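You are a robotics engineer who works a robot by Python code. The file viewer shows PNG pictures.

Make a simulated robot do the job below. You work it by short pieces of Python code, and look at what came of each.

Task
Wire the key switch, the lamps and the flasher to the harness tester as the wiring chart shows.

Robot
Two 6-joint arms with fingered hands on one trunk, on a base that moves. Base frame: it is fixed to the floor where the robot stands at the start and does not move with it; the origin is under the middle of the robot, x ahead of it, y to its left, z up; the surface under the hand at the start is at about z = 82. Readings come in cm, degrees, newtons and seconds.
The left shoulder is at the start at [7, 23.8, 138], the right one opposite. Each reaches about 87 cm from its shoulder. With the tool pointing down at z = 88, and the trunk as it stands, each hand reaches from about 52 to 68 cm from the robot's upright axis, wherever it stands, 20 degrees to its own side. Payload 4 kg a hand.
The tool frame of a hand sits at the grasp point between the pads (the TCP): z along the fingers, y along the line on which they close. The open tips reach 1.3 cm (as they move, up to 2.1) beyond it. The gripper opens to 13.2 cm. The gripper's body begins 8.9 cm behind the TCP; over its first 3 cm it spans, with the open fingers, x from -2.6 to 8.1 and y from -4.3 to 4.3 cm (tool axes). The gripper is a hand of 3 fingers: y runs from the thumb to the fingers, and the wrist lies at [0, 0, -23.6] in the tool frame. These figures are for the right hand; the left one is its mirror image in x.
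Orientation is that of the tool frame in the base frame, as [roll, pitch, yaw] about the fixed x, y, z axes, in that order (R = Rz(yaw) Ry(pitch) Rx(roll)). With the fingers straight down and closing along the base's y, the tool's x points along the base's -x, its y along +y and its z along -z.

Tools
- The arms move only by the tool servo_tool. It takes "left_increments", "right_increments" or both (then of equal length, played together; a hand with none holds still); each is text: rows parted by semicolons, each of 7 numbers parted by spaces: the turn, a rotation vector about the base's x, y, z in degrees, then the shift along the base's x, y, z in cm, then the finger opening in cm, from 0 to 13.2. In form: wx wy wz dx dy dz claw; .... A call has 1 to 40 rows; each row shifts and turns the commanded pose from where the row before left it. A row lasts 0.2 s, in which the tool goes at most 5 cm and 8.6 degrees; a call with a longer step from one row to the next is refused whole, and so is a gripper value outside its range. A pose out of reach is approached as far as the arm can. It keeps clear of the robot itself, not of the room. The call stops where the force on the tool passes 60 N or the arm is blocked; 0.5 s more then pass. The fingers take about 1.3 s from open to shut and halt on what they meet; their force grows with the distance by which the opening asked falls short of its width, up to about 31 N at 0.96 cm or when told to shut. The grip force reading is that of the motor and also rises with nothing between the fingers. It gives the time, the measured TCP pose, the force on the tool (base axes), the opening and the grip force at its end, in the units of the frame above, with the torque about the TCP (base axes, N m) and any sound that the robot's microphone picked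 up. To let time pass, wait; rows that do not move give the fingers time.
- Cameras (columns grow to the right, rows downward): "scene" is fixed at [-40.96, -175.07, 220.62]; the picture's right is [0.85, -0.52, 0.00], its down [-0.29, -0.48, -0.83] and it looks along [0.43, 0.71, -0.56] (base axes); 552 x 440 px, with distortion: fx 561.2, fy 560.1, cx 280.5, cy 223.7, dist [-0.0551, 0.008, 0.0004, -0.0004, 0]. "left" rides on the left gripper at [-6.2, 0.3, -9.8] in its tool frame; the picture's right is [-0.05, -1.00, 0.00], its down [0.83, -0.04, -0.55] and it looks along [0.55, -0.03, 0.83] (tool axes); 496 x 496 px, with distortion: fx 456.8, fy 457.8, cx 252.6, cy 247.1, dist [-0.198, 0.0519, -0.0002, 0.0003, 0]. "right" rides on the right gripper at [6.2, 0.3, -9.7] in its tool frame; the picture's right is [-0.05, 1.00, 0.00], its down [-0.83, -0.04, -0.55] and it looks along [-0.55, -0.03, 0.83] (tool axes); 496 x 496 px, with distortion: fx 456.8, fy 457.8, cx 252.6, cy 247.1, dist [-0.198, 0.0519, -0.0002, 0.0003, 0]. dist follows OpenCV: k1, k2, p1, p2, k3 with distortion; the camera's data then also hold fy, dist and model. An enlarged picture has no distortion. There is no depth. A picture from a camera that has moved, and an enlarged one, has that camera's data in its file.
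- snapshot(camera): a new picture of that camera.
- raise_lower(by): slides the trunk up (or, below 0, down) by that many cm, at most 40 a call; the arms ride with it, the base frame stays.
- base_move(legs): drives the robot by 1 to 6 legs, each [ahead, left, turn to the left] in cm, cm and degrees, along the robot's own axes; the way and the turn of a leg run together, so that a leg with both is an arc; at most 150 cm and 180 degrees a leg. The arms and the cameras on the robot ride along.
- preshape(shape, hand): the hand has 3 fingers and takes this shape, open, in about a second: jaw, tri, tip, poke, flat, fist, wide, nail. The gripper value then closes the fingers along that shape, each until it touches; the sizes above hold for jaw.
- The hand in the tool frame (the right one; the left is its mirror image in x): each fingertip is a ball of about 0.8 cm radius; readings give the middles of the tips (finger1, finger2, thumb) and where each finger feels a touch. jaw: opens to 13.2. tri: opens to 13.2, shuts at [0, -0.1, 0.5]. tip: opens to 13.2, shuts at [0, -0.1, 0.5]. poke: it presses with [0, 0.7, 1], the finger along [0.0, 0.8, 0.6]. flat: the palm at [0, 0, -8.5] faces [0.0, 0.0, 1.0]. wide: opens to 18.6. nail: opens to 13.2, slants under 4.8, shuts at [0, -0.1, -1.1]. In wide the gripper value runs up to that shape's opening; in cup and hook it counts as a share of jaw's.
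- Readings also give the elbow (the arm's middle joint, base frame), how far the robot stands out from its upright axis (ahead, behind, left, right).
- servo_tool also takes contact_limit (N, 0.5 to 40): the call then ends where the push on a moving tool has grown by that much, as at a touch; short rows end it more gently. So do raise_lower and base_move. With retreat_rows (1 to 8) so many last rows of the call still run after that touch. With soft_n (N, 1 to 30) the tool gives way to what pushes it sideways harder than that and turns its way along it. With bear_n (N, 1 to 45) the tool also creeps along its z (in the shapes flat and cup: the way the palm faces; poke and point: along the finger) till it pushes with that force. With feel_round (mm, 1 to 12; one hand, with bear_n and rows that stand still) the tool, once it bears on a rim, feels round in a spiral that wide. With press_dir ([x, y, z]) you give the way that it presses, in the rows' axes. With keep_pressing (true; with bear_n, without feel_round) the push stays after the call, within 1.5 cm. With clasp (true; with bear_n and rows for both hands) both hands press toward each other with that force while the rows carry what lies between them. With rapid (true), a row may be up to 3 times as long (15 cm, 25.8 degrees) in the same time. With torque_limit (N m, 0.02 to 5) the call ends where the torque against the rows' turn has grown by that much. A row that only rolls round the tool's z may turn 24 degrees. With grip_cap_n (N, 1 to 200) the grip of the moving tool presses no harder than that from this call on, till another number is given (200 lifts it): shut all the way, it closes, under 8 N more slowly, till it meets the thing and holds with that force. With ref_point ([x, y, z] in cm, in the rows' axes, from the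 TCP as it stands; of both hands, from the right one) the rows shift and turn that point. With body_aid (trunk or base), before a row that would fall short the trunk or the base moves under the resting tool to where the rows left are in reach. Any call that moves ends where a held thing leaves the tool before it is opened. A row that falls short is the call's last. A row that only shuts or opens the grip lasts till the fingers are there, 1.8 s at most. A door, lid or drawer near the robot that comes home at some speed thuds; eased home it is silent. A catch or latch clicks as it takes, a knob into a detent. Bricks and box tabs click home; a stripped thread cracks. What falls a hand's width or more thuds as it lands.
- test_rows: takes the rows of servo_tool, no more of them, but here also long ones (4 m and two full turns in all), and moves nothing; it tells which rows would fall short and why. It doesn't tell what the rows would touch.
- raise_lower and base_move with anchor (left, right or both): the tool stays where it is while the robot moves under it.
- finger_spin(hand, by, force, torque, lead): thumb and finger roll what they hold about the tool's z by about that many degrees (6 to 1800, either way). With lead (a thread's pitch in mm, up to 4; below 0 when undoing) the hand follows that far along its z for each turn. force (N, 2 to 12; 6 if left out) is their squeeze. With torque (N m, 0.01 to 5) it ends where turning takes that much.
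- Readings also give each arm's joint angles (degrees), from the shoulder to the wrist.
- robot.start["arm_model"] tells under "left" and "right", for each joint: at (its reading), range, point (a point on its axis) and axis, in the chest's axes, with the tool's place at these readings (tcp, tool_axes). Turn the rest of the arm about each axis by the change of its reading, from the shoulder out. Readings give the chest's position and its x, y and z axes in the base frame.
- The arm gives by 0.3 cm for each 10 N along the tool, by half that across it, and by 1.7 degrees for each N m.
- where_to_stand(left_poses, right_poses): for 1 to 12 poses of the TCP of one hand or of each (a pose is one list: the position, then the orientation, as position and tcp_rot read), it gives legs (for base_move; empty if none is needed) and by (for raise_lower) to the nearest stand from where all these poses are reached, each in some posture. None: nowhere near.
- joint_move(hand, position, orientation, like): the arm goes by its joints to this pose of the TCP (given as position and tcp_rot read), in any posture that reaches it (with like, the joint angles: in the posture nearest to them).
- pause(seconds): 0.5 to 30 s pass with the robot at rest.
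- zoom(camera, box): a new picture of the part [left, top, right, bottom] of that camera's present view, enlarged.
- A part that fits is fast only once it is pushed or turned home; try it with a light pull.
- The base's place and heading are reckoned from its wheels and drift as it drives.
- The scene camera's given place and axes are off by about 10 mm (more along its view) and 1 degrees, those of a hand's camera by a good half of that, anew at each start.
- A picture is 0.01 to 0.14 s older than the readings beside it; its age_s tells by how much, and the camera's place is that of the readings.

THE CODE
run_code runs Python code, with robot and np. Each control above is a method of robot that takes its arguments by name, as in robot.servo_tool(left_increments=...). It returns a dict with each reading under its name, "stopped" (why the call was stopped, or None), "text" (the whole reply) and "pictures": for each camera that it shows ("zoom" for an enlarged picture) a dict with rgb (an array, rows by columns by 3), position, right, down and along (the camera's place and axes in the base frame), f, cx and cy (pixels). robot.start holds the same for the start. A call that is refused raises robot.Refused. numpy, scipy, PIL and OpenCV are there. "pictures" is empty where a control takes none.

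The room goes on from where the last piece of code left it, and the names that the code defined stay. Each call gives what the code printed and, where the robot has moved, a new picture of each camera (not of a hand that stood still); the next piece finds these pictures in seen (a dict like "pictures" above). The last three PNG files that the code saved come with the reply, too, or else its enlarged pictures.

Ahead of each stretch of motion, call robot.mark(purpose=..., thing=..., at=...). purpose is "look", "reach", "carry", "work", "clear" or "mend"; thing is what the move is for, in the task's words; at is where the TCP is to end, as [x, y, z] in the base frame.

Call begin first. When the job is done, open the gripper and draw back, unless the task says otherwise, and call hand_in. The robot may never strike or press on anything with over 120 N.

Request:
begin()

```text
The code runs in /workdir/runs/start0.
clock: 0.0
left_position: [61.73, 6.22, 98.59]
left_tcp_rot: [180.0, -0.1, -179.8]
left_force: [-0.2, 0.7, -0.3]
left_torque: [-0.01, -0.02, -0.02]
left_finger_gap: 13.18
left_gripper_force: 0.0
left_shape: jaw
left_fingertips: [[-1.23, 7.45, 0.47], [1.24, 7.36, 0.51], [-0.02, -7.5, 0.45]]
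left_joint angles: [45.7, -19.3, 0.0, 54.5, -13.6, -101.5, 101.4]
left_elbow: [31.05, 13.22, 118.73]
right_position: [38.68, -43.4, 126.13]
right_tcp_rot: [179.9, 0.0, 180.0]
right_force: [-0.1, 0.3, 0.2]
right_torque: [0.0, -0.02, -0.01]
right_finger_gap: 13.2
right_gripper_force: 0.0
right_shape: jaw
right_fingertips: [[1.18, 7.43, 0.49], [-1.23, 7.41, 0.48], [-0.01, -7.42, 0.33]]
right_joint angles: [7.5, 111.8, 0.0, 115.9, -67.2, 87.5, 113.9]
right_elbow: [8.62, -53.56, 150.09]
trunk travel left (down, up): [-82.5, 11.5]
robot x, y, heading: [0.06, -0.36, 0.1]
stands out: [70.5, 23.5, 30.5, 61.4]
chest position: [0.43, -0.29, 137.95]
chest axes: [[1.0, 0.0, -0.0025], [0.0, 1.0, 0.0015], [0.0025, -0.0015, 1.0]]
at 0 s; pictures: scene, right, left
```

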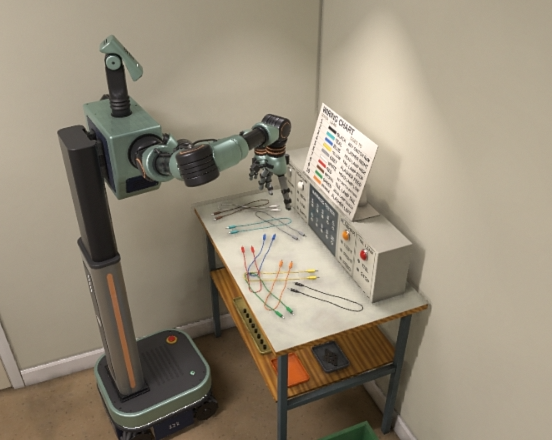

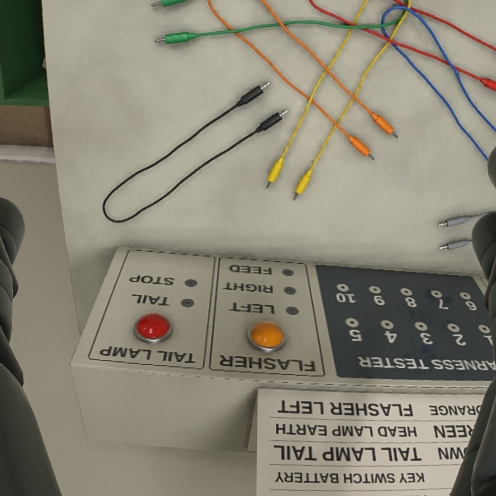

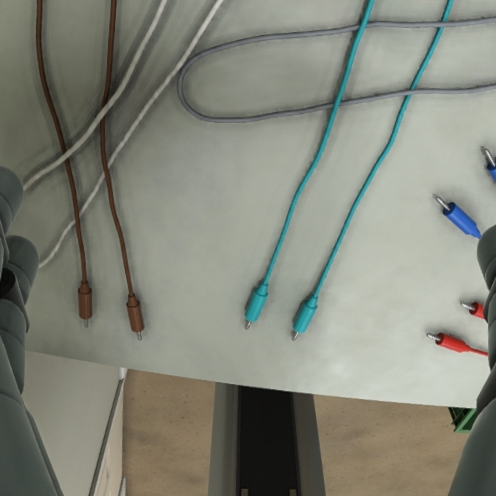

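```python
print(robot.start.keys())
for k,v in robot.start['pictures'].items():
    print(k,{a:(b if a!='rgb' else b.shape) for a,b in v.items()})
print(robot.start['arm_model'])
from PIL import Image
import cv2
def sv(p,name,rot=0):
    a=p['rgb'] if isinstance(p,dict) else p
    Image.fromarray(np.rot90(a,rot)).save(name)
z1=robot.zoom(camera='scene',box=[295,95,405,225])
z2=robot.zoom(camera='scene',box=[275,165,395,305])
z3=robot.zoom(camera='scene',box=[195,185,375,335])
for i,z in enumerate([z1,z2,z3]):
    p=z['pictures']['zoom']; print({a:(b if a!='rgb' else b.shape) for a,b in p.items()}); sv(p,f'z{i}.png')
```

```text
dict_keys(['stopped', 'text', 'clock', 'left_position', 'left_tcp_rot', 'left_force', 'left_torque', 'left_finger_gap', 'left_gripper_force', 'left_shape', 'left_fingertips', 'left_joint angles', 'left_elbow', 'right_position', 'right_tcp_rot', 'right_force', 'right_torque', 'right_finger_gap', 'right_gripper_force', 'right_shape', 'right_fingertips', 'right_joint angles', 'right_elbow', 'trunk travel left (down, up)', 'robot x, y, heading', 'stands out', 'chest position', 'chest axes', 'pictures', 'arm_model'])
scene {'position': array([ -40.96, -175.07,  220.62]), 'right': array([ 0.8526, -0.5226,  0.    ]), 'down': array([-0.2929, -0.4778, -0.8282]), 'along': array([ 0.4328,  0.7061, -0.5604]), 'f': 561.2, 'cx': 280.5, 'cy': 223.7, 'fy': 560.1, 'dist': array([-0.0551,  0.008 ,  0.0004, -0.0004,  0.    ]), 'model': 'radial', 'age_s': 0.109, 'rgb': (440, 552, 3)}
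right {'position': array([ 32.44, -43.24, 136.03]), 'right': array([5.340e-02, 9.985e-01, 5.000e-04]), 'down': array([ 0.8302, -0.0447,  0.5557]), 'along': array([ 0.5549, -0.0293, -0.8314]), 'f': 456.8, 'cx': 252.6, 'cy': 247.1, 'fy': 457.8, 'dist': array([-0.198 ,  0.0519, -0.0002,  0.0003,  0.    ]), 'model': 'radial', 'age_s': 0.05, 'rgb': (496, 496, 3)}
left {'position': array([ 68.12,   6.5 , 108.44]), 'right': array([ 0.0511, -0.9987, -0.0016]), 'down': array([-0.8295, -0.0433,  0.5567]), 'along': array([-0.5561, -0.0271, -0.8306]), 'f': 456.8, 'cx': 252.6, 'cy': 247.1, 'fy': 457.8, 'dist': array([-0.198 ,  0.0519, -0.0002,  0.0003,  0.    ]), 'model': 'radial', 'age_s': 0.024, 'rgb': (496, 496, 3)}
{'left': {'at': [45.73, -19.26, 0.0, 54.51, -13.55, -101.5, 101.37], 'range': [[-66.0, 170.0], [-23.0, 147.0], [0.0, 0.0], [2.0, 144.0], [-164.0, 164.0], [-115.0, 115.0], [-172.0, 172.0]], 'point': [[6.65, 16.99, 0.04], [6.65, 23.97, 0.02], [13.17, 20.79, -6.29], [30.46, 13.37, -18.88], [40.59, 10.63, -19.67], [61.19, 6.53, -15.31], [61.21, 6.52, -20.81]], 'axis': [[0.0, -1.0, 0.0015], [0.6962, 0.0011, 0.7178], [0.0, 0.0, 0.0], [-0.2368, -0.9437, 0.2311], [-0.9603, 0.1912, -0.2033], [-0.1956, -0.9807, 0.0017], [-0.0036, 0.0024, 1.0]], 'slides': [False, False, False, False, False, False, False], 'tcp': [61.28, 6.47, -38.95], 'tool_axes': [[-1.0, -0.0015, -0.0036], [-0.0015, 1.0, -0.0024], [0.0036, -0.0024, -1.0]]}, 'right': {'at': [7.53, 111.81, 0.0, 115.87, -67.18, 87.46, 113.93], 'range': [[-66.0, 170.0], [-23.0, 147.0], [0.0, 0.0], [2.0, 144.0], [-164.0, 164.0], [-115.0, 115.0], [-172.0, 172.0]], 'point': [[6.65, -16.58, 0.09], [6.65, -23.56, 0.1], [6.17, -32.48, 3.65], [8.03, -53.3, 12.34], [18.41, -51.71, 13.09], [38.0, -43.02, 12.21], [38.02, -43.03, 6.71]], 'axis':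 [[0.0, -1.0, 0.0015], [-0.9911, -0.0002, -0.1335], [0.0, 0.0, 0.0], [-0.1239, 0.3729, 0.9196], [0.9134, 0.405, -0.0411], [-0.4055, 0.9141, -0.0036], [0.0043, -0.002, -1.0]], 'slides': [False, False, False, False, False, False, False], 'tcp': [38.1, -43.07, -11.42], 'tool_axes': [[-1.0, 0.0001, -0.0043], [0.0001, 1.0, -0.002], [0.0043, -0.002, -1.0]]}}
{'position': array([ -40.96, -175.07,  220.62]), 'right': array([ 0.8526, -0.5226,  0.    ]), 'down': array([-0.2929, -0.4778, -0.8282]), 'along': array([ 0.4328,  0.7061, -0.5604]), 'f': 1895.4, 'cx': 39.9, 'cy': 438.3, 'age_s': 0.109, 'rgb': (443, 552, 3)}
{'position': array([ -40.96, -175.07,  220.62]), 'right': array([ 0.8526, -0.5226,  0.    ]), 'down': array([-0.2929, -0.4778, -0.8282]), 'along': array([ 0.4328,  0.7061, -0.5604]), 'f': 1765.9, 'cx': 103.8, 'cy': 185.7, 'age_s': 0.109, 'rgb': (443, 552, 3)}
{'position': array([ -40.96, -175.07,  220.62]), 'right': array([ 0.8526, -0.5226,  0.    ]), 'down': array([-0.2929, -0.4778, -0.8282]), 'along': array([ 0.4328,  0.7061, -0.5604]), 'f': 1648.4, 'cx': 262.7, 'cy': 114.2, 'age_s': 0.109, 'rgb': (443, 552, 3)}
at 0 s; pictures: z0.png, z1.png, z2.png
```

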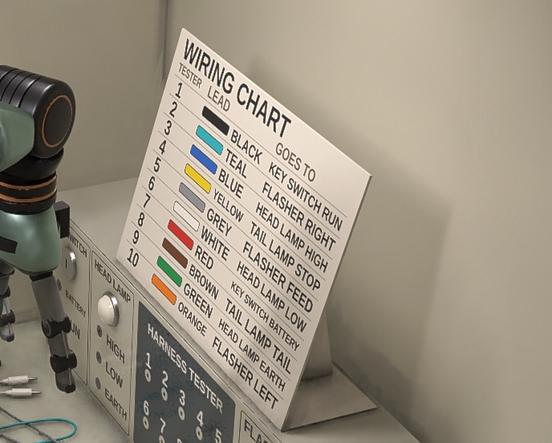

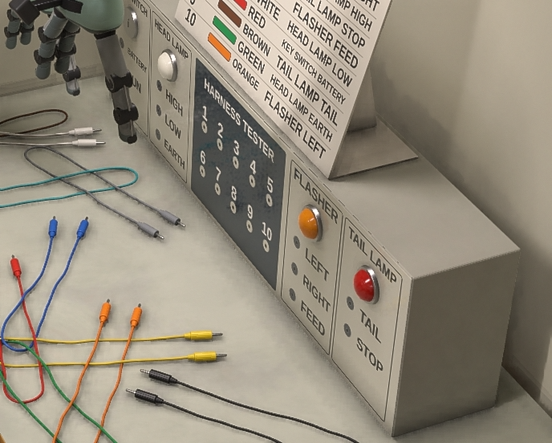

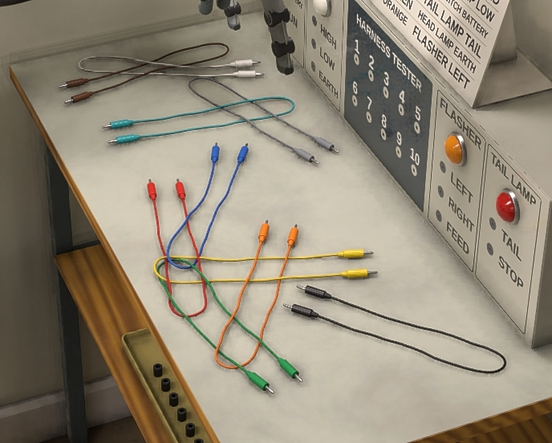

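```python
z1=robot.zoom(camera='scene',box=[300,115,385,205])
z2=robot.zoom(camera='right',box=[60,230,330,400])
z3=robot.zoom(camera='right',box=[300,240,496,400])
for i,z in enumerate([z1,z2,z3]):
    p=z['pictures']['zoom']; print({a:(b if a!='rgb' else b.shape) for a,b in p.items()}); sv(p,f'z{i}.png', 0 if i==0 else 2)
```

```text
{'position': array([ -40.96, -175.07,  220.62]), 'right': array([ 0.8526, -0.5226,  0.    ]), 'down': array([-0.2929, -0.4778, -0.8282]), 'along': array([ 0.4328,  0.7061, -0.5604]), 'f': 2741.7, 'cx': -28.1, 'cy': 534.3, 'age_s': 0.109, 'rgb': (443, 552, 3)}
{'position': array([ 32.44, -43.24, 136.03]), 'right': array([5.340e-02, 9.985e-01, 5.000e-04]), 'down': array([ 0.8302, -0.0447,  0.5557]), 'along': array([ 0.5549, -0.0293, -0.8314]), 'f': 796.4, 'cx': 357.1, 'cy': 121.8, 'age_s': 0.05, 'rgb': (496, 496, 3)}
{'position': array([ 32.44, -43.24, 136.03]), 'right': array([5.340e-02, 9.985e-01, 5.000e-04]), 'down': array([ 0.8302, -0.0447,  0.5557]), 'along': array([ 0.5549, -0.0293, -0.8314]), 'f': 1042.7, 'cx': -108.5, 'cy': 66.9, 'age_s': 0.05, 'rgb': (496, 496, 3)}
at 0 s; pictures: z0.png, z1.png, z2.png
```

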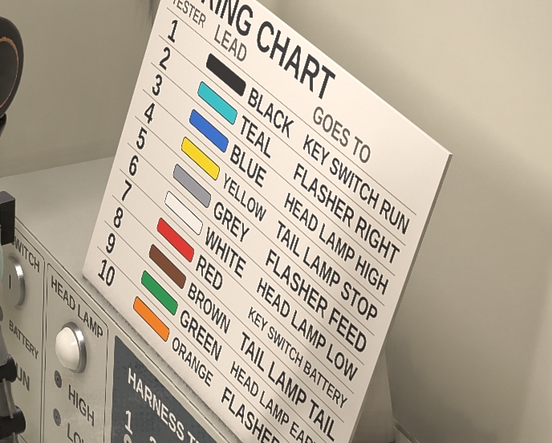

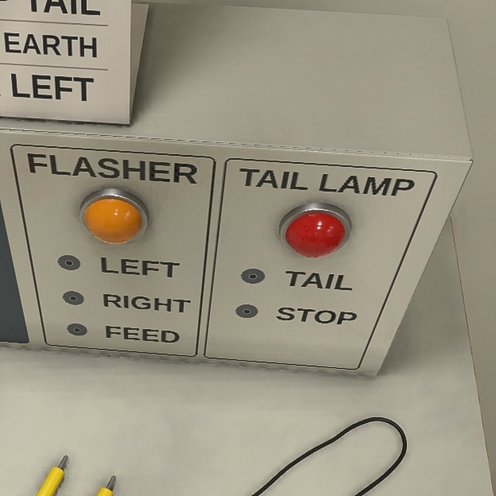

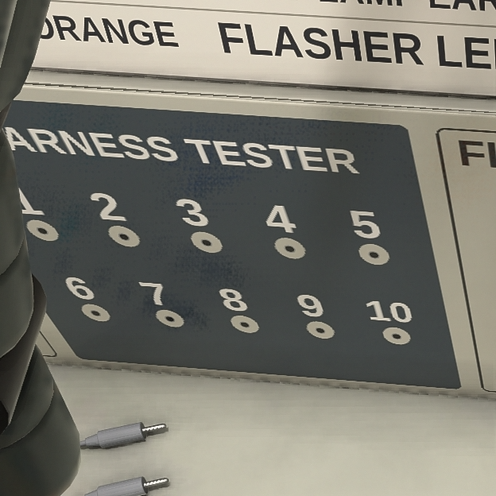

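```python
z1=robot.zoom(camera='left',box=[225,260,335,355])
z2=robot.zoom(camera='left',box=[60,260,170,355])
z3=robot.zoom(camera='right',box=[225,65,415,215])
for i,z in enumerate([z1,z2,z3]):
    p=z['pictures']['zoom']; print({a:(b if a!='rgb' else b.shape) for a,b in p.items()}); sv(p,f'z{i}.png')
```

```text
{'position': array([ 68.12,   6.5 , 108.44]), 'right': array([ 0.0511, -0.9987, -0.0016]), 'down': array([-0.8295, -0.0433,  0.5567]), 'along': array([-0.5561, -0.0271, -0.8306]), 'f': 2026.2, 'cx': 123.7, 'cy': -23.7, 'age_s': 0.024, 'rgb': (496, 496, 3)}
{'position': array([ 68.12,   6.5 , 108.44]), 'right': array([ 0.0511, -0.9987, -0.0016]), 'down': array([-0.8295, -0.0433,  0.5567]), 'along': array([-0.5561, -0.0271, -0.8306]), 'f': 1900.9, 'cx': 842.0, 'cy': -14.5, 'age_s': 0.024, 'rgb': (496, 496, 3)}
{'position': array([ 32.44, -43.24, 136.03]), 'right': array([5.340e-02, 9.985e-01, 5.000e-04]), 'down': array([ 0.8302, -0.0447,  0.5557]), 'along': array([ 0.5549, -0.0293, -0.8314]), 'f': 1127.9, 'cx': 70.4, 'cy': 525.6, 'age_s': 0.05, 'rgb': (496, 496, 3)}
at 0 s; pictures: z0.png, z1.png, z2.png
```

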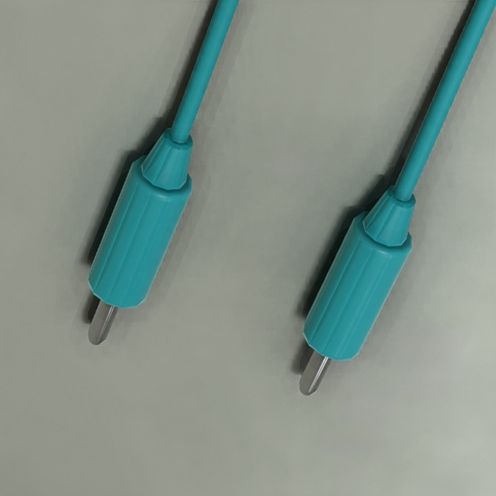

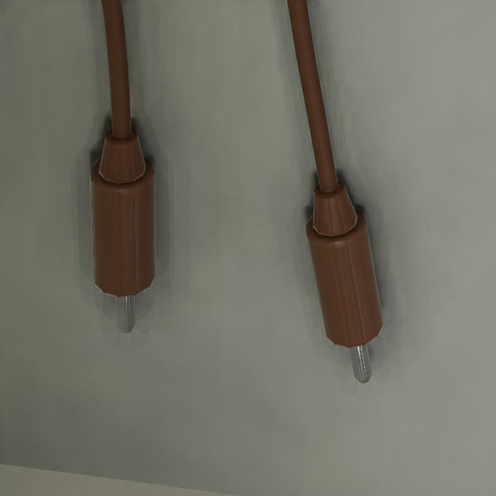

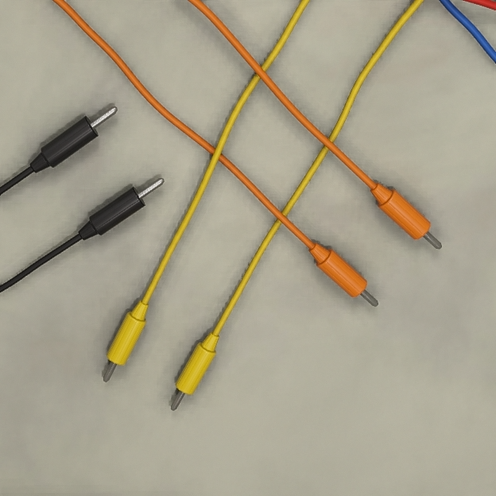

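```python
from scipy.spatial.transform import Rotation as Rot
from scipy.optimize import least_squares
np.set_printoptions(precision=2,suppress=True,linewidth=160)
def camR(p):
    M=np.array([p['right'],p['down'],p['along']],float).T
    U,_,Vt=np.linalg.svd(M); return U@Vt
def KD(p):
    K=np.array([[p['f'],0,p['cx']],[0,p.get('fy',p['f']),p['cy']],[0,0,1.]])
    D=np.array(p.get('dist',np.zeros(5)),float)
    return K,D
def ray(p,u,v):
    K,D=KD(p)
    n=cv2.undistortPointsIter(np.array([[[u,v]]],float),K,D,None,None,(cv2.TERM_CRITERIA_COUNT|cv2.TERM_CRITERIA_EPS,50,1e-9))[0,0]
    d=camR(p)@np.array([n[0],n[1],1.]); return np.array(p['position'],float),d/np.linalg.norm(d)
def onz(p,u,v,z):
    o,d=ray(p,u,v); return o+d*(z-o[2])/d[2]
def proj(p,X):
    K,D=KD(p); X=np.atleast_2d(np.array(X,float))
    c=(X-p['position'])@camR(p)
    uv=cv2.projectPoints(c,np.zeros(3),np.zeros(3),K,D)[0][:,0]
    return uv if len(uv)>1 else uv[0]
def tri(rays):
    A=np.zeros((3,3));b=np.zeros(3)
    for o,d in rays:
        M=np.eye(3)-np.outer(d,d);A+=M;b+=M@o
    X=np.linalg.solve(A,b)
    return X,[np.linalg.norm(np.cross(X-o,d)) for o,d in rays]
S0=robot.start['pictures']
zt=z1['pictures']['zoom']; zb=z2['pictures']['zoom']; zr=z3['pictures']['zoom']
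for n,pts in dict(teal1=[(96,343),(114,293),(166,176),(181,138)],teal2=[(306,393),(328,347),(386,232),(403,197)]).items():
    P=[onz(zt,*q,82.7) for q in pts]; print(n,P,[np.linalg.norm(P[i]-P[i+1]) for i in range(3)])
print(np.linalg.norm(onz(zb,92,230,82.7)-onz(zb,155,230,82.7)))
for n,pts in dict(k1=[(117,107),(92,124),(47,155),(33,166)],y1=[(106,381),(114,361),(134,318),(143,302)]).items():
    P=[onz(zr,*q,82.7) for q in pts]; print(n,P,[np.linalg.norm(P[i]-P[i+1]) for i in range(3)])
# table corners
for q in [(194,204),(277,353),(431,305)]:
    print(q,onz(S0['scene'],*q,82))
# sockets via scene+right
zs=robot.zoom(camera='scene',box=[300,185,380,285])['pictures']['zoom']
sv(np.array(Image.fromarray(zs['rgb']).resize((1104,886),Image.BICUBIC)),'z0.png')
```

```text
teal1 [array([43.19,  5.75, 82.7 ]), array([44.37,  5.49, 82.7 ]), array([46.99,  4.77, 82.7 ]), array([47.8 ,  4.57, 82.7 ])] [np.float64(1.2127173398537494), np.float64(2.7166383327484525), np.float64(0.8253011867308626)]
teal2 [array([42.17,  1.98, 82.7 ]), array([43.31,  1.71, 82.7 ]), array([45.98,  1.02, 82.7 ]), array([46.75,  0.84, 82.7 ])] [np.float64(1.1667066867021223), np.float64(2.761418858947371), np.float64(0.7922506318691819)]
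1.125666221308306
k1 [array([ 45.24, -41.77,  82.7 ]), array([ 45.93, -42.94,  82.7 ]), array([ 47.22, -45.1 ,  82.7 ]), array([ 47.69, -45.79,  82.7 ])] [np.float64(1.3586559627276233), np.float64(2.512465663233432), np.float64(0.8348934665743184)]
y1 [array([ 59.04, -42.77,  82.7 ]), array([ 57.91, -42.31,  82.7 ]), array([ 55.58, -41.23,  82.7 ]), array([ 54.74, -40.76,  82.7 ])] [np.float64(1.2139207402900358), np.float64(2.5727392269288933), np.float64(0.9597379706964478)]
(194, 204) [40.34 34.61 82.  ]
(277, 353) [ 25.34 -64.71  82.  ]
(431, 305) [ 85.19 -74.24  82.  ]
at 0 s; pictures: z0.png
```

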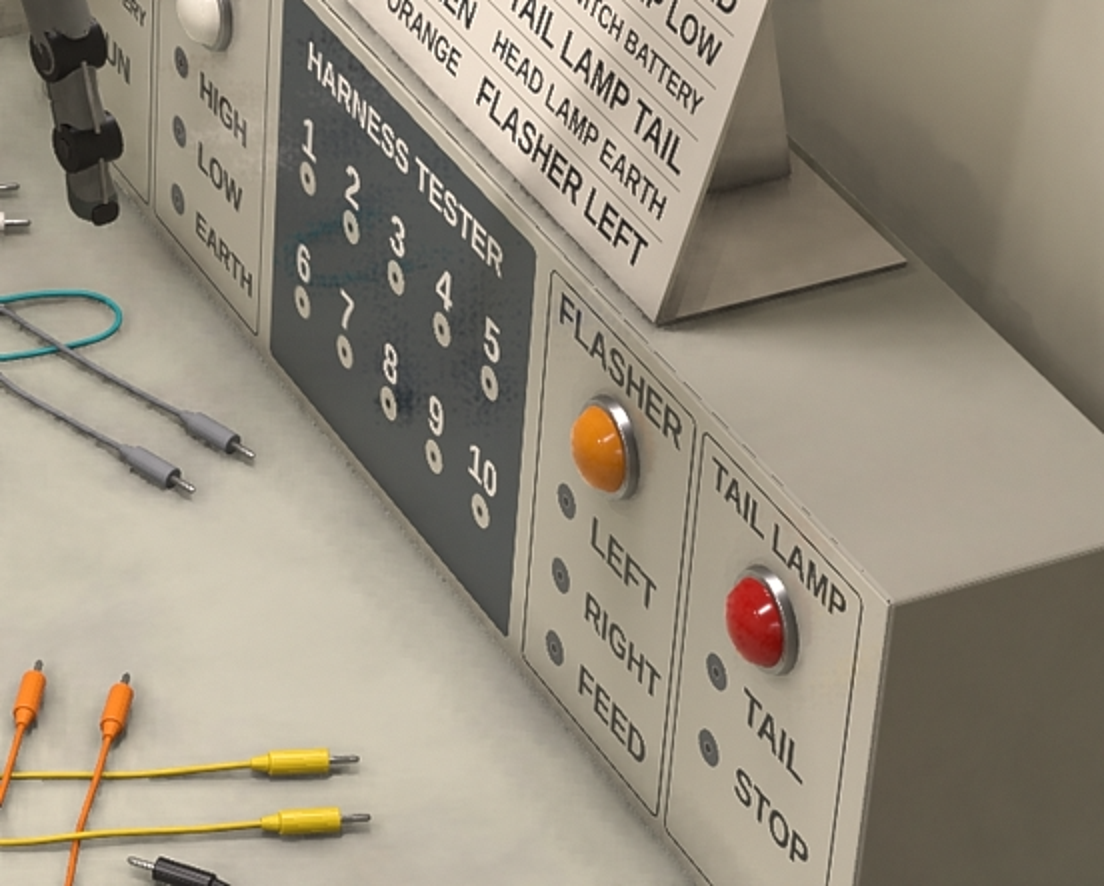

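```python
sc={'1':(307,179),'2':(351,227),'3':(396,277),'4':(442,329),'5':(489,383),'6':(302,302),'7':(345,351),'8':(389,402),'9':(434,456),'10':(480,511),
'HIGH':(181,65),'LOW':(179,131),'EARTH':(177,198),'LEFT':(566,500),'RIGHT':(560,574),'FEED':(554,647),'TAIL':(716,671),'STOP':(708,747)}
ra=robot.zoom(camera='right',box=[60,230,330,400])['pictures']['zoom']
rb=robot.zoom(camera='right',box=[300,240,496,400])['pictures']['zoom']
rA={'LEFT':(69,262),'RIGHT':(73,298),'FEED':(77,329),'TAIL':(253,276),'STOP':(246,311)}
rB={'1':(42,231),'2':(124,236),'3':(206,242),'4':(290,248),'5':(374,254),'6':(95,313),'7':(170,319),'8':(244,324),'9':(320,330),'10':(397,336)}
SK={}
for k in sc:
    r=[ray(zs,(sc[k][0]-.5)/2,(sc[k][1]-.5)/2)]
    if k in rA: r.append(ray(ra,495-rA[k][0],495-rA[k][1]))
    elif k in rB: r.append(ray(rb,495-rB[k][0],495-rB[k][1]))
    else: continue
    X,e=tri(r); SK[k]=X; print(k,X,np.array(e))
z=robot.zoom(camera='scene',box=[275,160,335,225])['pictures']['zoom']; sv(z,'z0.png'); zk=z
z=robot.zoom(camera='scene',box=[205,190,305,250])['pictures']['zoom']; sv(np.array(Image.fromarray(z['rgb']).resize((1104,886),Image.BICUBIC)),'z1.png'); zl=z
z=robot.zoom(camera='scene',box=[230,228,330,325])['pictures']['zoom']; sv(np.array(Image.fromarray(z['rgb']).resize((1104,886),Image.BICUBIC)),'z2.png'); zm=z
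```

```text
1 [ 70.42 -17.7   99.23] [0.31 0.31]
2 [ 70.24 -21.56  98.82] [0.29 0.29]
3 [ 70.01 -25.47  98.4 ] [0.27 0.27]
4 [ 69.64 -29.58  98.1 ] [0.25 0.25]
5 [ 69.25 -33.72  97.8 ] [0.21 0.21]
6 [ 70.54 -17.65  92.6 ] [0.11 0.11]
7 [ 70.27 -21.58  92.19] [0.13 0.13]
8 [ 70.05 -25.48  91.73] [0.11 0.11]
9 [ 69.7  -29.57  91.34] [0.08 0.08]
10 [ 69.24 -33.78  91.07] [0.07 0.07]
LEFT [ 68.51 -40.53  96.02] [0.17 0.17]
RIGHT [ 68.52 -40.54  92.13] [0.11 0.11]
FEED [ 68.55 -40.58  88.26] [0. 0.]
TAIL [ 67.09 -52.78  95.47] [0.16 0.16]
STOP [ 67.13 -52.76  91.52] [0.08 0.08]
at 0 s; pictures: z0.png, z1.png, z2.png
```

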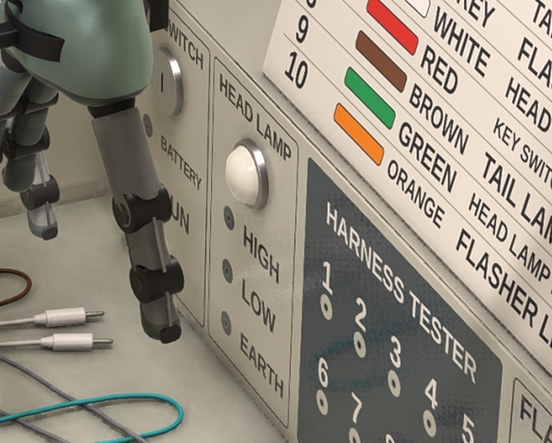

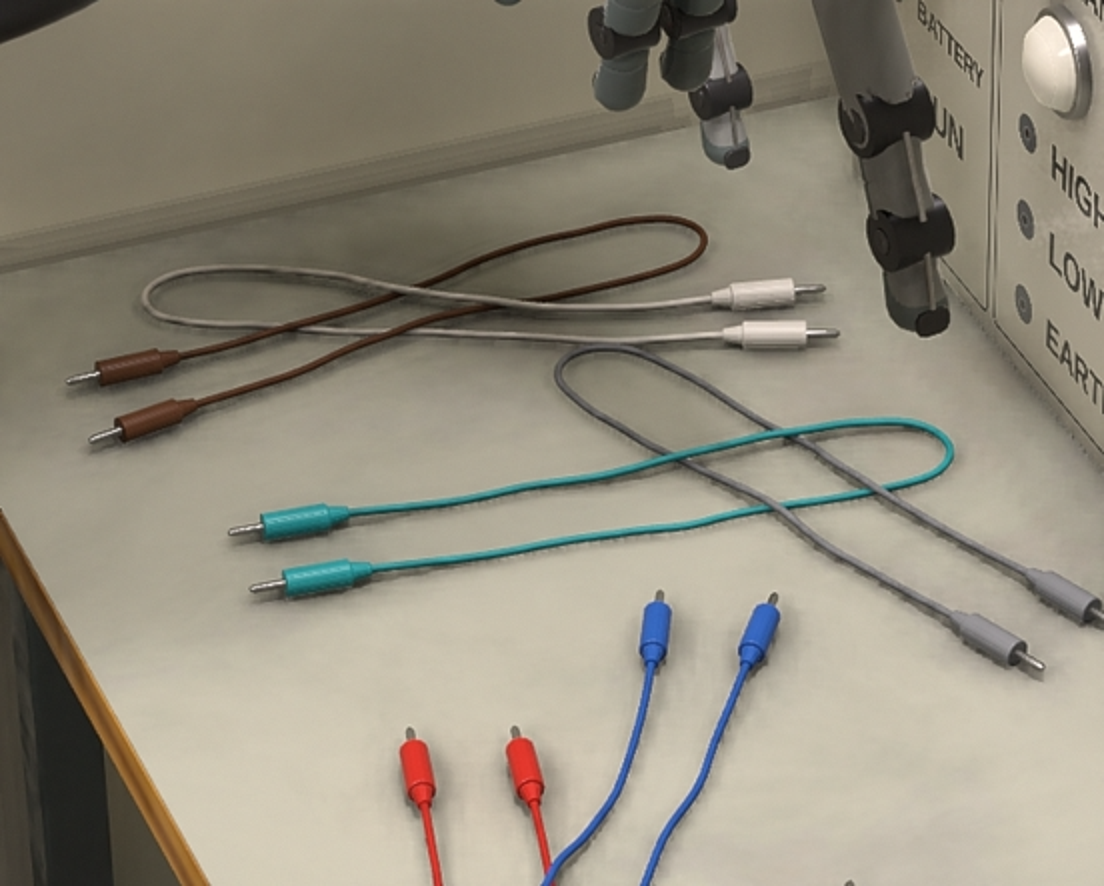

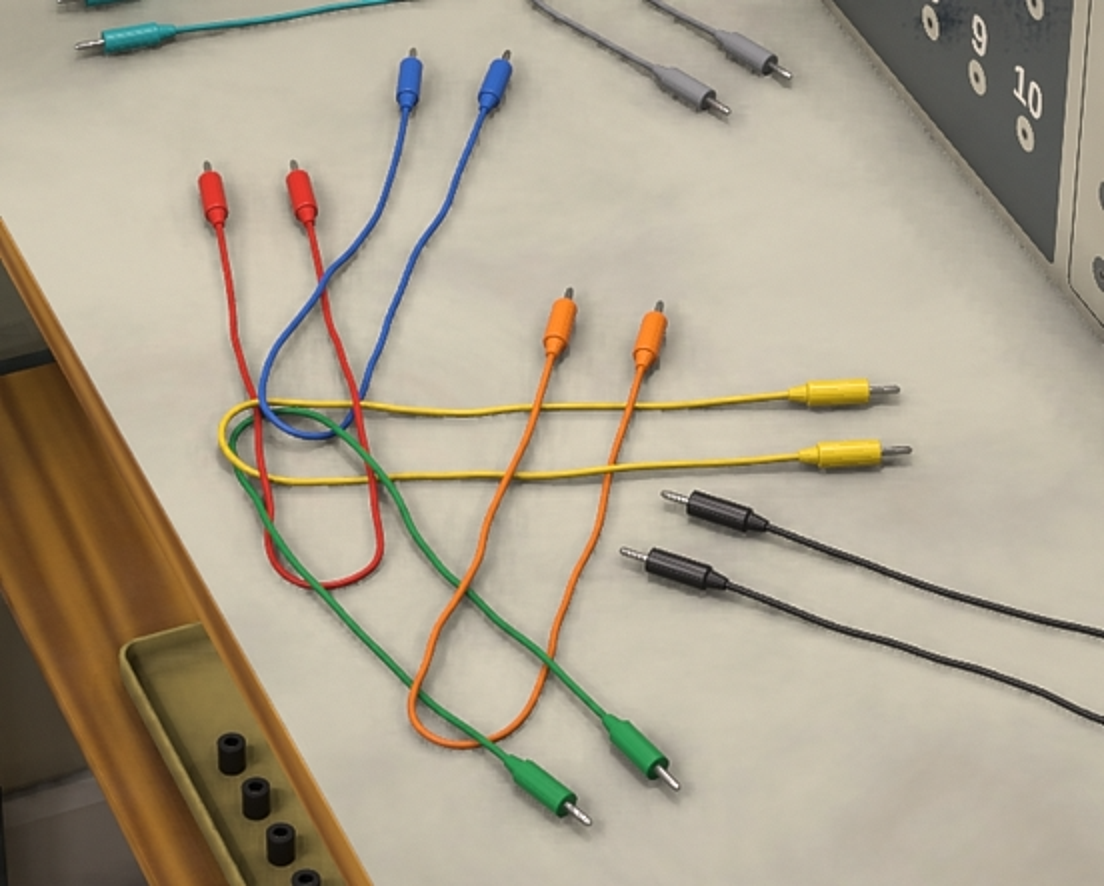

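```python
def topview(p,x0,x1,y0,y1,z=82.4,s=10):
    xs=np.arange(x1,x0,-1/s); ys=np.arange(y1,y0,-1/s)
    Xg,Yg=np.meshgrid(xs,ys,indexing='ij')
    P=np.c_[Xg.ravel(),Yg.ravel(),np.full(Xg.size,z)]
    c=(P-p['position'])@camR(p)
    K,D=KD(p)
    x=c[:,0]/c[:,2];y=c[:,1]/c[:,2];r2=x*x+y*y
    k=1+D[0]*r2+D[1]*r2*r2
    u=K[0,0]*(x*k+2*D[2]*x*y+D[3]*(r2+2*x*x))+K[0,2]; v=K[1,1]*(y*k+D[2]*(r2+2*y*y)+2*D[3]*x*y)+K[1,2]
    bad=(c[:,2]<=0)|(r2>1.5); u[bad]=-10
    return cv2.remap(p['rgb'],u.reshape(Xg.shape).astype(np.float32),v.reshape(Xg.shape).astype(np.float32),cv2.INTER_CUBIC)
def grid(im,x0,x1,y0,y1,s=10,step=10):
    im=im.copy()
    for x in range(int(np.ceil(x0/step)*step),int(x1)+1,step):
        r=int((x1-x)*s); cv2.line(im,(0,r),(12,r),(0,0,255),1); cv2.putText(im,str(x),(14,r+4),0,0.4,(0,0,255),1)
        for y in range(int(np.ceil(y0/step)*step),int(y1)+1,step):
            cv2.drawMarker(im,(int((y1-y)*s),r),(0,0,255),cv2.MARKER_CROSS,6,1)
    for y in range(int(np.ceil(y0/step)*step),int(y1)+1,step):
        c=int((y1-y)*s); cv2.putText(im,str(y),(c-8,12),0,0.4,(0,0,255),1)
    return im
def scene_top(x0=22,x1=80,y0=-72,y1=36,s=11,z=82.4):
    out=None
    for box in [[190,185,290,265],[250,185,350,265],[210,240,310,320],[270,240,370,320],[240,285,340,365],[300,270,400,350]]:
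        p=robot.zoom(camera='scene',box=box)['pictures']['zoom']
        p=fixscene(p)
        t=topview(p,x0,x1,y0,y1,z,s)
        m=cv2.erode((t.sum(2)>0).astype(np.uint8),np.ones((5,5)))>0
        if out is None: out=np.zeros_like(t)
        out[m]=t[m]
    return grid(out,x0,x1,y0,y1,s)
def fixscene(p): return p
sv(scene_top(),'z0.png')
a=topview(S0['right'],22,80,-72,36,s=11); b=topview(S0['left'],22,80,-72,36,s=11)
m=b.sum(2)>0; m[:,int((36+14)*11):]=False; a[m]=b[m]
sv(grid(a,22,80,-72,36,11),'z1.png')
```

```text
at 0 s; pictures: z0.png, z1.png
```

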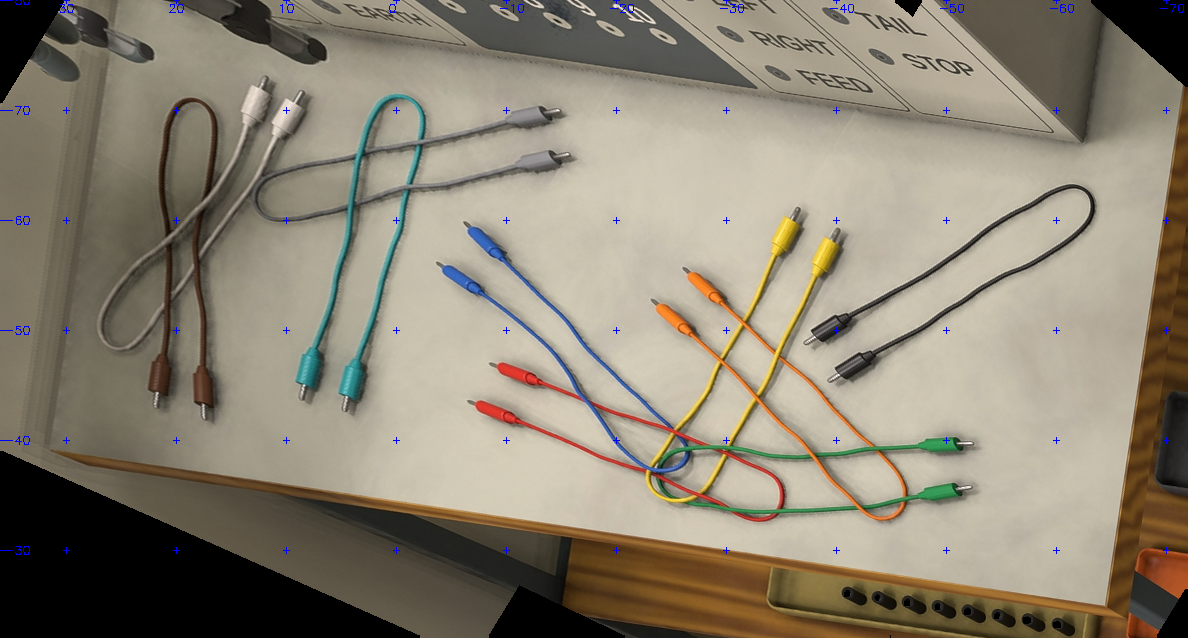

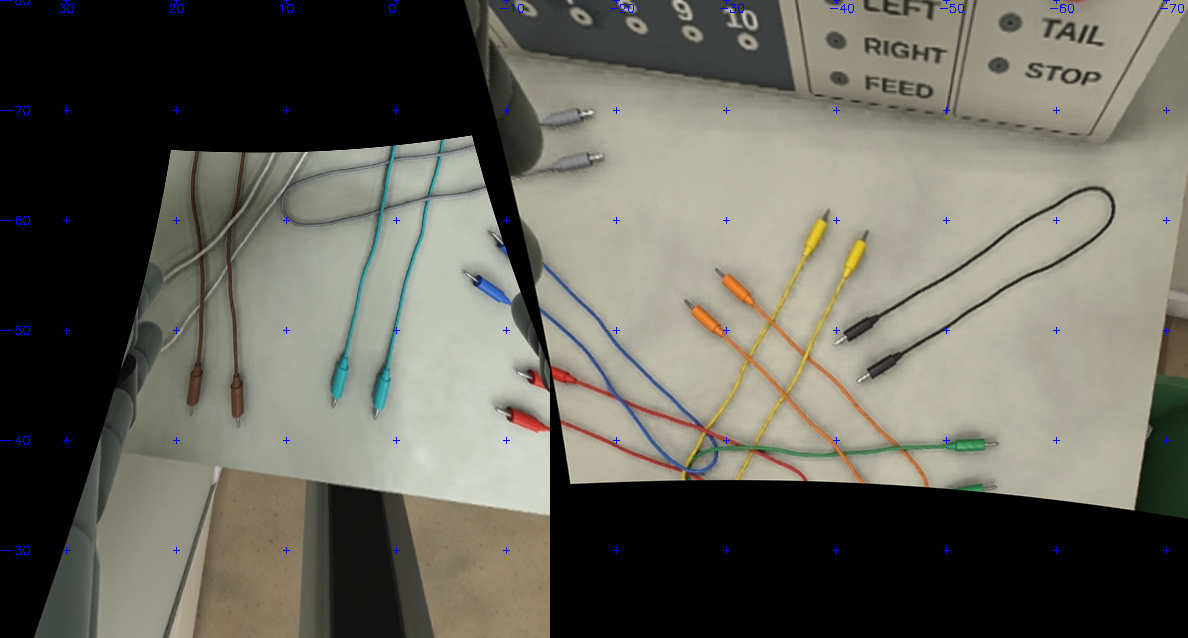

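```python
def tv(c,r,s=11,x1=80,y1=36,z=82.4): return np.array([x1-r/s,y1-c/s,z])
tips={'brown1':((158,408),'left',(191,416)),'brown2':((207,420),'left',(239,428)),'teal1':((303,402),'left',(334,407)),'teal2':((346,413),'left',(376,418)),
'blue1':((437,263),'left',(464,272)),'blue2':((465,222),'left',(490,232)),'red1':((468,402),'left',(496,409)),'red2':((490,364),'left',(516,372)),
'grey1':((563,113),'right',(594,114)),'grey2':((571,157),'right',(605,157)),'orange1':((652,299),'right',(685,300)),'orange2':((683,267),'right',(716,268)),
'yellow1':((798,207),'right',(828,210)),'yellow2':((837,228),'right',(867,231)),'black1':((804,344),'right',(835,343)),'black2':((828,381),'right',(858,382)),'green1':((974,445),'right',(999,444)),'green2':((972,487),'right',(997,487))}
def camdir(p,u,v): return camR(p).T@ray(p,u,v)[1]
def dirto(p,X): d=camR(p).T@(X-p['position']); return d/np.linalg.norm(d)
obs=[]
for k,(a,c,b) in tips.items():
    obs.append((k,'scene',dirto(S0['scene'],tv(*a)))); obs.append((k,c,dirto(S0[c],tv(*b))))
for k in sc:
    obs.append((k,'scene',camdir(zs,(sc[k][0]-.5)/2,(sc[k][1]-.5)/2)))
    if k in rA: obs.append((k,'right',camdir(ra,495-rA[k][0],495-rA[k][1])))
    elif k in rB: obs.append((k,'right',camdir(rb,495-rB[k][0],495-rB[k][1])))
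obs.append(('BATTERY','scene',camdir(zk,148,126)))
tk=list(tips); sk=list(sc)+['BATTERY']
rowof={**{k:0 for k in '12345'},**{k:1 for k in ['6','7','8','9','10']},'HIGH':2,'LEFT':2,'TAIL':2,'BATTERY':2,'LOW':3,'RIGHT':3,'STOP':3,'EARTH':4,'FEED':4}
def unpack(x):
    cams={c:(x[6*i:6*i+3],x[6*i+3:6*i+6]) for i,c in enumerate(['scene','left','right'])}
    zt_,yaw,d=x[18:21]; rows=x[21:26]; P={}
    for i,k in enumerate(tk): P[k]=np.r_[x[26+2*i:28+2*i],zt_]
    n=np.array([np.cos(yaw),np.sin(yaw),0]); t=np.array([-n[1],n[0],0])
    for i,k in enumerate(sk): P[k]=n*d+t*x[26+2*len(tk)+i]+[0,0,rows[rowof[k]]]
    return cams,P
def res(x):
    cams,P=unpack(x); r=[]
    for k,c,d in obs:
        R=Rot.from_rotvec(cams[c][1]).as_matrix()@camR(S0[c]); o=S0[c]['position']+cams[c][0]
        v=R.T@(P[k]-o); dist=np.linalg.norm(v); r+=list((v/dist-d)[:3]*dist/(0.12 if k in tips else 0.04))
    for c,s in [('scene',1),('left',.55),('right',.55)]:
        r+=list(cams[c][0]/(0.7*s))+list(cams[c][1]/np.radians(0.7*s))
    r.append((x[18]-82.55)/0.5)
    return np.array(r)
x0=np.r_[np.zeros(18),82.55,-0.14,75,98,92,96,92,88,np.ravel([tv(*tips[k][2])[:2] for k in tk]),np.zeros(len(sk))-15]
s_=least_squares(res,x0); cams,P0=unpack(s_.x)
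print(np.sqrt(np.mean(s_.fun**2)),{c:(v[0],np.degrees(v[1])) for c,v in cams.items()})
print(s_.x[18],np.degrees(s_.x[19]),s_.x[20:26]); print(dict(zip(sk,s_.x[26+2*len(tk):].round(2))))
for k,v in P0.items(): print(k,v)
SCN=cams['scene']
def fixscene(p):
    q=dict(p); R=Rot.from_rotvec(SCN[1]).as_matrix()@camR(p)
    q['position']=p['position']+SCN[0]; q['right'],q['down'],q['along']=R.T; return q
sv(scene_top(z=82.55),'z0.png')
```

```text
0.35235138470647936 {'scene': (array([-0.19, -0.28, -0.8 ]), array([-0.29, -0.13, -0.06])), 'left': (array([ 0.18, -0.15,  0.13]), array([-0.12, -0.04,  0.04])), 'right': (array([-0.12,  0.24,  0.23]), array([0.07, 0.38, 0.25]))}
82.35449223347345 -8.310214894070876 [75.25 94.85 87.86 93.34 89.33 85.37]
{'1': np.float64(-3.58), '2': np.float64(-8.17), '3': np.float64(-12.74), '4': np.float64(-17.36), '5': np.float64(-21.95), '6': np.float64(-3.6), '7': np.float64(-8.21), '8': np.float64(-12.75), '9': np.float64(-17.38), '10': np.float64(-22.0), 'HIGH': np.float64(10.48), 'LOW': np.float64(10.66), 'EARTH': np.float64(10.67), 'LEFT': np.float64(-29.32), 'RIGHT': np.float64(-29.33), 'FEED': np.float64(-29.38), 'TAIL': np.float64(-42.36), 'STOP': np.float64(-42.33), 'BATTERY': np.float64(23.48)}
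brown1 [42.28 18.44 82.35]
brown2 [41.2  14.06 82.35]
teal1 [42.92  5.43 82.35]
teal2 [41.93  1.58 82.35]
blue1 [55.4  -6.5  82.35]
blue2 [59.09 -8.93 82.35]
red1 [42.86 -9.39 82.35]
red2 [ 46.28 -11.26  82.35]
grey1 [ 69.05 -17.59  82.35]
grey2 [ 65.09 -18.49  82.35]
orange1 [ 52.22 -25.8   82.35]
orange2 [ 55.12 -28.6   82.35]
yellow1 [ 60.5  -38.84  82.35]
yellow2 [ 58.6  -42.38  82.35]
black1 [ 48.27 -39.46  82.35]
black2 [ 44.83 -41.6   82.35]
green1 [ 39.18 -54.56  82.35]
green2 [ 35.32 -54.4   82.35]
1 [ 73.94 -14.42  94.85]
2 [ 73.28 -18.96  94.85]
3 [ 72.62 -23.48  94.85]
4 [ 71.95 -28.05  94.85]
5 [ 71.29 -32.59  94.85]
6 [ 73.94 -14.44  87.86]
7 [ 73.27 -19.    87.86]
8 [ 72.62 -23.5   87.86]
9 [ 71.95 -28.07  87.86]
10 [ 71.28 -32.64  87.86]
HIGH [75.97 -0.5  93.34]
LOW [76.   -0.32 89.33]
EARTH [76.   -0.32 85.37]
LEFT [ 70.22 -39.89  93.34]
RIGHT [ 70.22 -39.9   89.33]
FEED [ 70.21 -39.94  85.37]
TAIL [ 68.34 -52.79  93.34]
STOP [ 68.34 -52.77  89.33]
BATTERY [77.85 12.36 93.34]
at 0 s; pictures: z0.png
```

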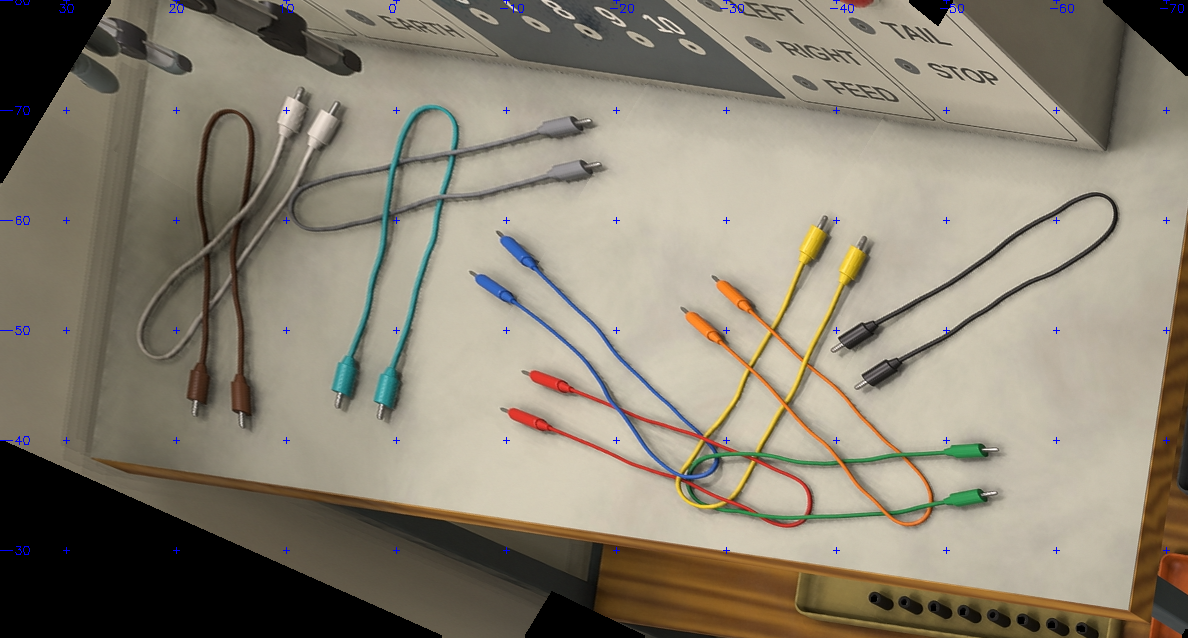

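```python
AM=robot.start['arm_model']
def rodr(a,t):
    K=np.array([[0,-a[2],a[1]],[a[2],0,-a[0]],[-a[1],a[0],0]]); return np.eye(3)+np.sin(t)*K+(1-np.cos(t))*K@K
JI=[0,1,3,4,5,6]
class Arm:
    def __init__(s,h):
        m=AM[h]; s.q0=np.array(m['at'])[JI]; s.rg=np.array(m['range'])[JI]; s.p=np.array(m['point'])[JI]
        a=np.array(m['axis'])[JI]; s.a=a/np.linalg.norm(a,axis=1)[:,None]; s.t=np.array(m['tcp'])
        U,_,Vt=np.linalg.svd(np.array(m['tool_axes']).T); s.R=U@Vt
    def fk(s,q):
        R=np.eye(3);t=np.zeros(3);ax=[];pt=[]
        for i in range(6):
            ax.append(R@s.a[i]);pt.append(R@s.p[i]+t)
            Ri=rodr(s.a[i],np.radians(q[i]-s.q0[i])); t=t+R@(s.p[i]-Ri@s.p[i]); R=R@Ri
        return R@s.t+t,R@s.R,np.array(ax),np.array(pt)
    def ik(s,P,Rt,q,it=40,clip=True):
        q=np.array(q,float)
        for _ in range(it):
            p,R,ax,pt=s.fk(q)
            e=np.r_[P-p,20*cv2.Rodrigues(Rt@R.T)[0].ravel()]
            if np.linalg.norm(e)<0.02: break
            J=np.r_[np.cross(ax,p-pt).T,20*ax.T]
            dq=np.degrees(J.T@np.linalg.solve(J@J.T+0.5*np.eye(6),e))
            m=np.abs(dq).max()
            if m>25: dq*=25/m
            q=q+dq
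            if clip: q=np.clip(q,s.rg[:,0],s.rg[:,1])
        return q,np.linalg.norm(e)
    def margin(s,q): return np.minimum(q-s.rg[:,0],s.rg[:,1]-q).min()
    def allik(s,P,Rt):
        out=[]
        W=P-Rt[:,2]*23.6
        for q123 in ([20,10,80],[10,110,90],[60,60,60],[120,120,80]):
            q=np.r_[q123,0,0,0.]
            for _ in range(30):
                p,R,ax,pt=s.fk(q); w=pt[4]; e=W-w
                if np.linalg.norm(e)<0.1: break
                J=np.cross(ax[:3],w-pt[:3]).T; dq=np.degrees(J.T@np.linalg.solve(J@J.T+0.5*np.eye(3),e)); m=np.abs(dq).max()
                if m>25:dq*=25/m
                q[:3]=np.clip(q[:3]+dq,s.rg[:3,0],s.rg[:3,1])
            if np.linalg.norm(e)>1: continue
            for w in ([-90,80,0],[90,-80,0],[0,-80,0],[0,80,0]):
                qq,e=s.ik(P,Rt,np.r_[q[:3],w],clip=False)
                qq=(qq+180)%360-180
                if e<0.05 and s.margin(qq)>=0 and not any(np.abs(qq-o).max()<2 for o in out): out.append(qq)
        return out
ARM={h:Arm(h) for h in ['left','right']}
for h in ARM:
    A=ARM[h]; p,R,ax,pt=A.fk(A.q0); print(h,np.linalg.norm(pt[2]-pt[1]),np.linalg.norm(pt[4]-pt[2]),np.linalg.norm(p-pt[4]))
    print(A.fk(np.array([0,0,2,0,0,0.]))[3],A.fk(np.array([0,0,2,0,0,0.]))[1])
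def toolR(h,yaw,tilt):
    # plug points along yaw; hand camera is behind the plug; fingers lean forward by tilt
    f=np.array([np.cos(np.radians(yaw)),np.sin(np.radians(yaw)),0]); up=np.array([0,0,1.]); t=np.radians(tilt)
    z=f*np.sin(t)-up*np.cos(t); fx=f*np.cos(t)+up*np.sin(t)
    x=-fx if h=='right' else fx
    return np.array([x,np.cross(z,x),z]).T
print(toolR('right',0,0),toolR('left',180,0))
import time
t=time.time()
for h in ARM:
  for k in ['BATTERY','EARTH','6','10','STOP']:
    for ch in [138,125,112]:
        P=P0[k]-np.array([1.5,0,0])-np.array([0.43,-0.29,ch])
        print(h,k,ch,[q.round() for q in ARM[h].allik(P,toolR(h,-8.3,25))])
print(time.time()-t)
```

```text
left 32.194504189379906 31.68380343330011 23.64024746063374
[[  6.65  16.99   0.04]
 [  6.64  23.97   0.02]
 [  9.72  23.92 -32.02]
 [  7.12  23.9  -42.22]
 [  7.92  23.87 -63.66]
 [  8.13  23.87 -69.15]] [[ 0.    1.    0.04]
 [ 1.   -0.   -0.  ]
 [-0.    0.04 -1.  ]]
right 32.18989903680967 31.68432104369604 23.63026449280668
[[  6.65 -16.58   0.09]
 [  6.65 -23.56   0.1 ]
 [  9.72 -23.6  -31.94]
 [  7.11 -23.61 -42.14]
 [  7.91 -23.65 -63.58]
 [  8.12 -23.66 -69.07]] [[-0.    1.    0.04]
 [ 1.    0.   -0.  ]
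 [-0.    0.04 -1.  ]]
[[-1. -0.  0.]
 [-0.  1.  0.]
 [-0.  0. -1.]] [[-1.  0. -0.]
 [ 0.  1.  0.]
 [ 0.  0. -1.]]
left BATTERY 138 []
left BATTERY 125 [array([ 57., -10.,  45.,  -5., -78., -91.])]
left BATTERY 112 [array([ 68., -10.,  50.,  -4., -93., -91.])]
left EARTH 138 []
left EARTH 125 []
left EARTH 112 [array([ 64., -23.,  38., -14., -80., -80.])]
left 6 138 []
left 6 125 []
left 6 112 []
left 10 138 []
left 10 125 []
left 10 112 []
left STOP 138 []
left STOP 125 []
left STOP 112 []
right BATTERY 138 []
right BATTERY 125 []
right BATTERY 112 []
right EARTH 138 []
right EARTH 125 []
right EARTH 112 []
right 6 138 [array([ 50., -10.,  24., 164.,  51., 112.]), array([ 50., -10.,  24., -16., -52., -68.])]
right 6 125 [array([ 45., -12.,  57., -15., -79., -75.])]
right 6 112 [array([ 54., -13.,  66., -15., -96., -77.])]
right 10 138 [array([ 37.,   8.,  48.,   5., -61., -86.])]
right 10 125 [array([ 38.,   9.,  70.,   6., -83., -85.])]
right 10 112 [array([  48.,   10.,   77.,    6., -101.,  -85.])]
right STOP 138 [array([  46.,   27.,   28., -153.,   54.,   71.]), array([  46.,   27.,   28.,   27.,  -54., -109.])]
right STOP 125 [array([  41.,   32.,   57., -152.,   77.,   81.]), array([ 41.,  32.,  57.,  28., -77., -99.])]
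right STOP 112 [array([  51.,   35.,   65., -153.,   94.,   83.]), array([ 51.,  35.,  65.,  27., -94., -97.]), array([-54., 145.,  65., -16.,  34.,  77.]), array([ -54.,  145.,   65.,  164.,  -34., -103.])]
1.5502400398254395
at 0 s; pictures: none, as the robot has not moved
```

```python
zb_=fixscene(robot.zoom(camera='scene',box=[60,250,330,440])['pictures']['zoom'])
im=zb_['rgb'].copy()
def dot(im,p,X,c=(0,0,255),t=None):
    u=proj(p,X); 
    if np.all(np.abs(u)<5000):
        cv2.drawMarker(im,(int(round(u[0])),int(round(u[1]))),c,cv2.MARKER_CROSS,7,1)
        if t: cv2.putText(im,t,(int(u[0])+3,int(u[1])-3),0,0.35,c,1)
for x in [-25,0,25]:
    for y in [-25,0,25]:
        dot(im,zb_,[x,y,0],(0,0,255),f'{x},{y}'); dot(im,zb_,[x,y,25],(255,0,0))
sv(np.array(Image.fromarray(im).resize((1104,886),Image.BICUBIC)),'z0.png')
Sc=fixscene(S0['scene'])
for q in [(25,385),(100,362),(215,333),(400,425),(283,438)]: print(q,onz(Sc,*q,0))
z=robot.zoom(camera='scene',box=[60,20,320,230])['pictures']['zoom']; sv(z,'z1.png')
```

```text
(25, 385) [-53.19  43.74   0.  ]
(100, 362) [-16.64  39.47   0.  ]
(215, 333) [43.14 27.71  0.  ]
(400, 425) [ 89.52 -69.34   0.  ]
(283, 438) [ 40.22 -46.99   0.  ]
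at 0 s; pictures: z0.png, z1.png
```

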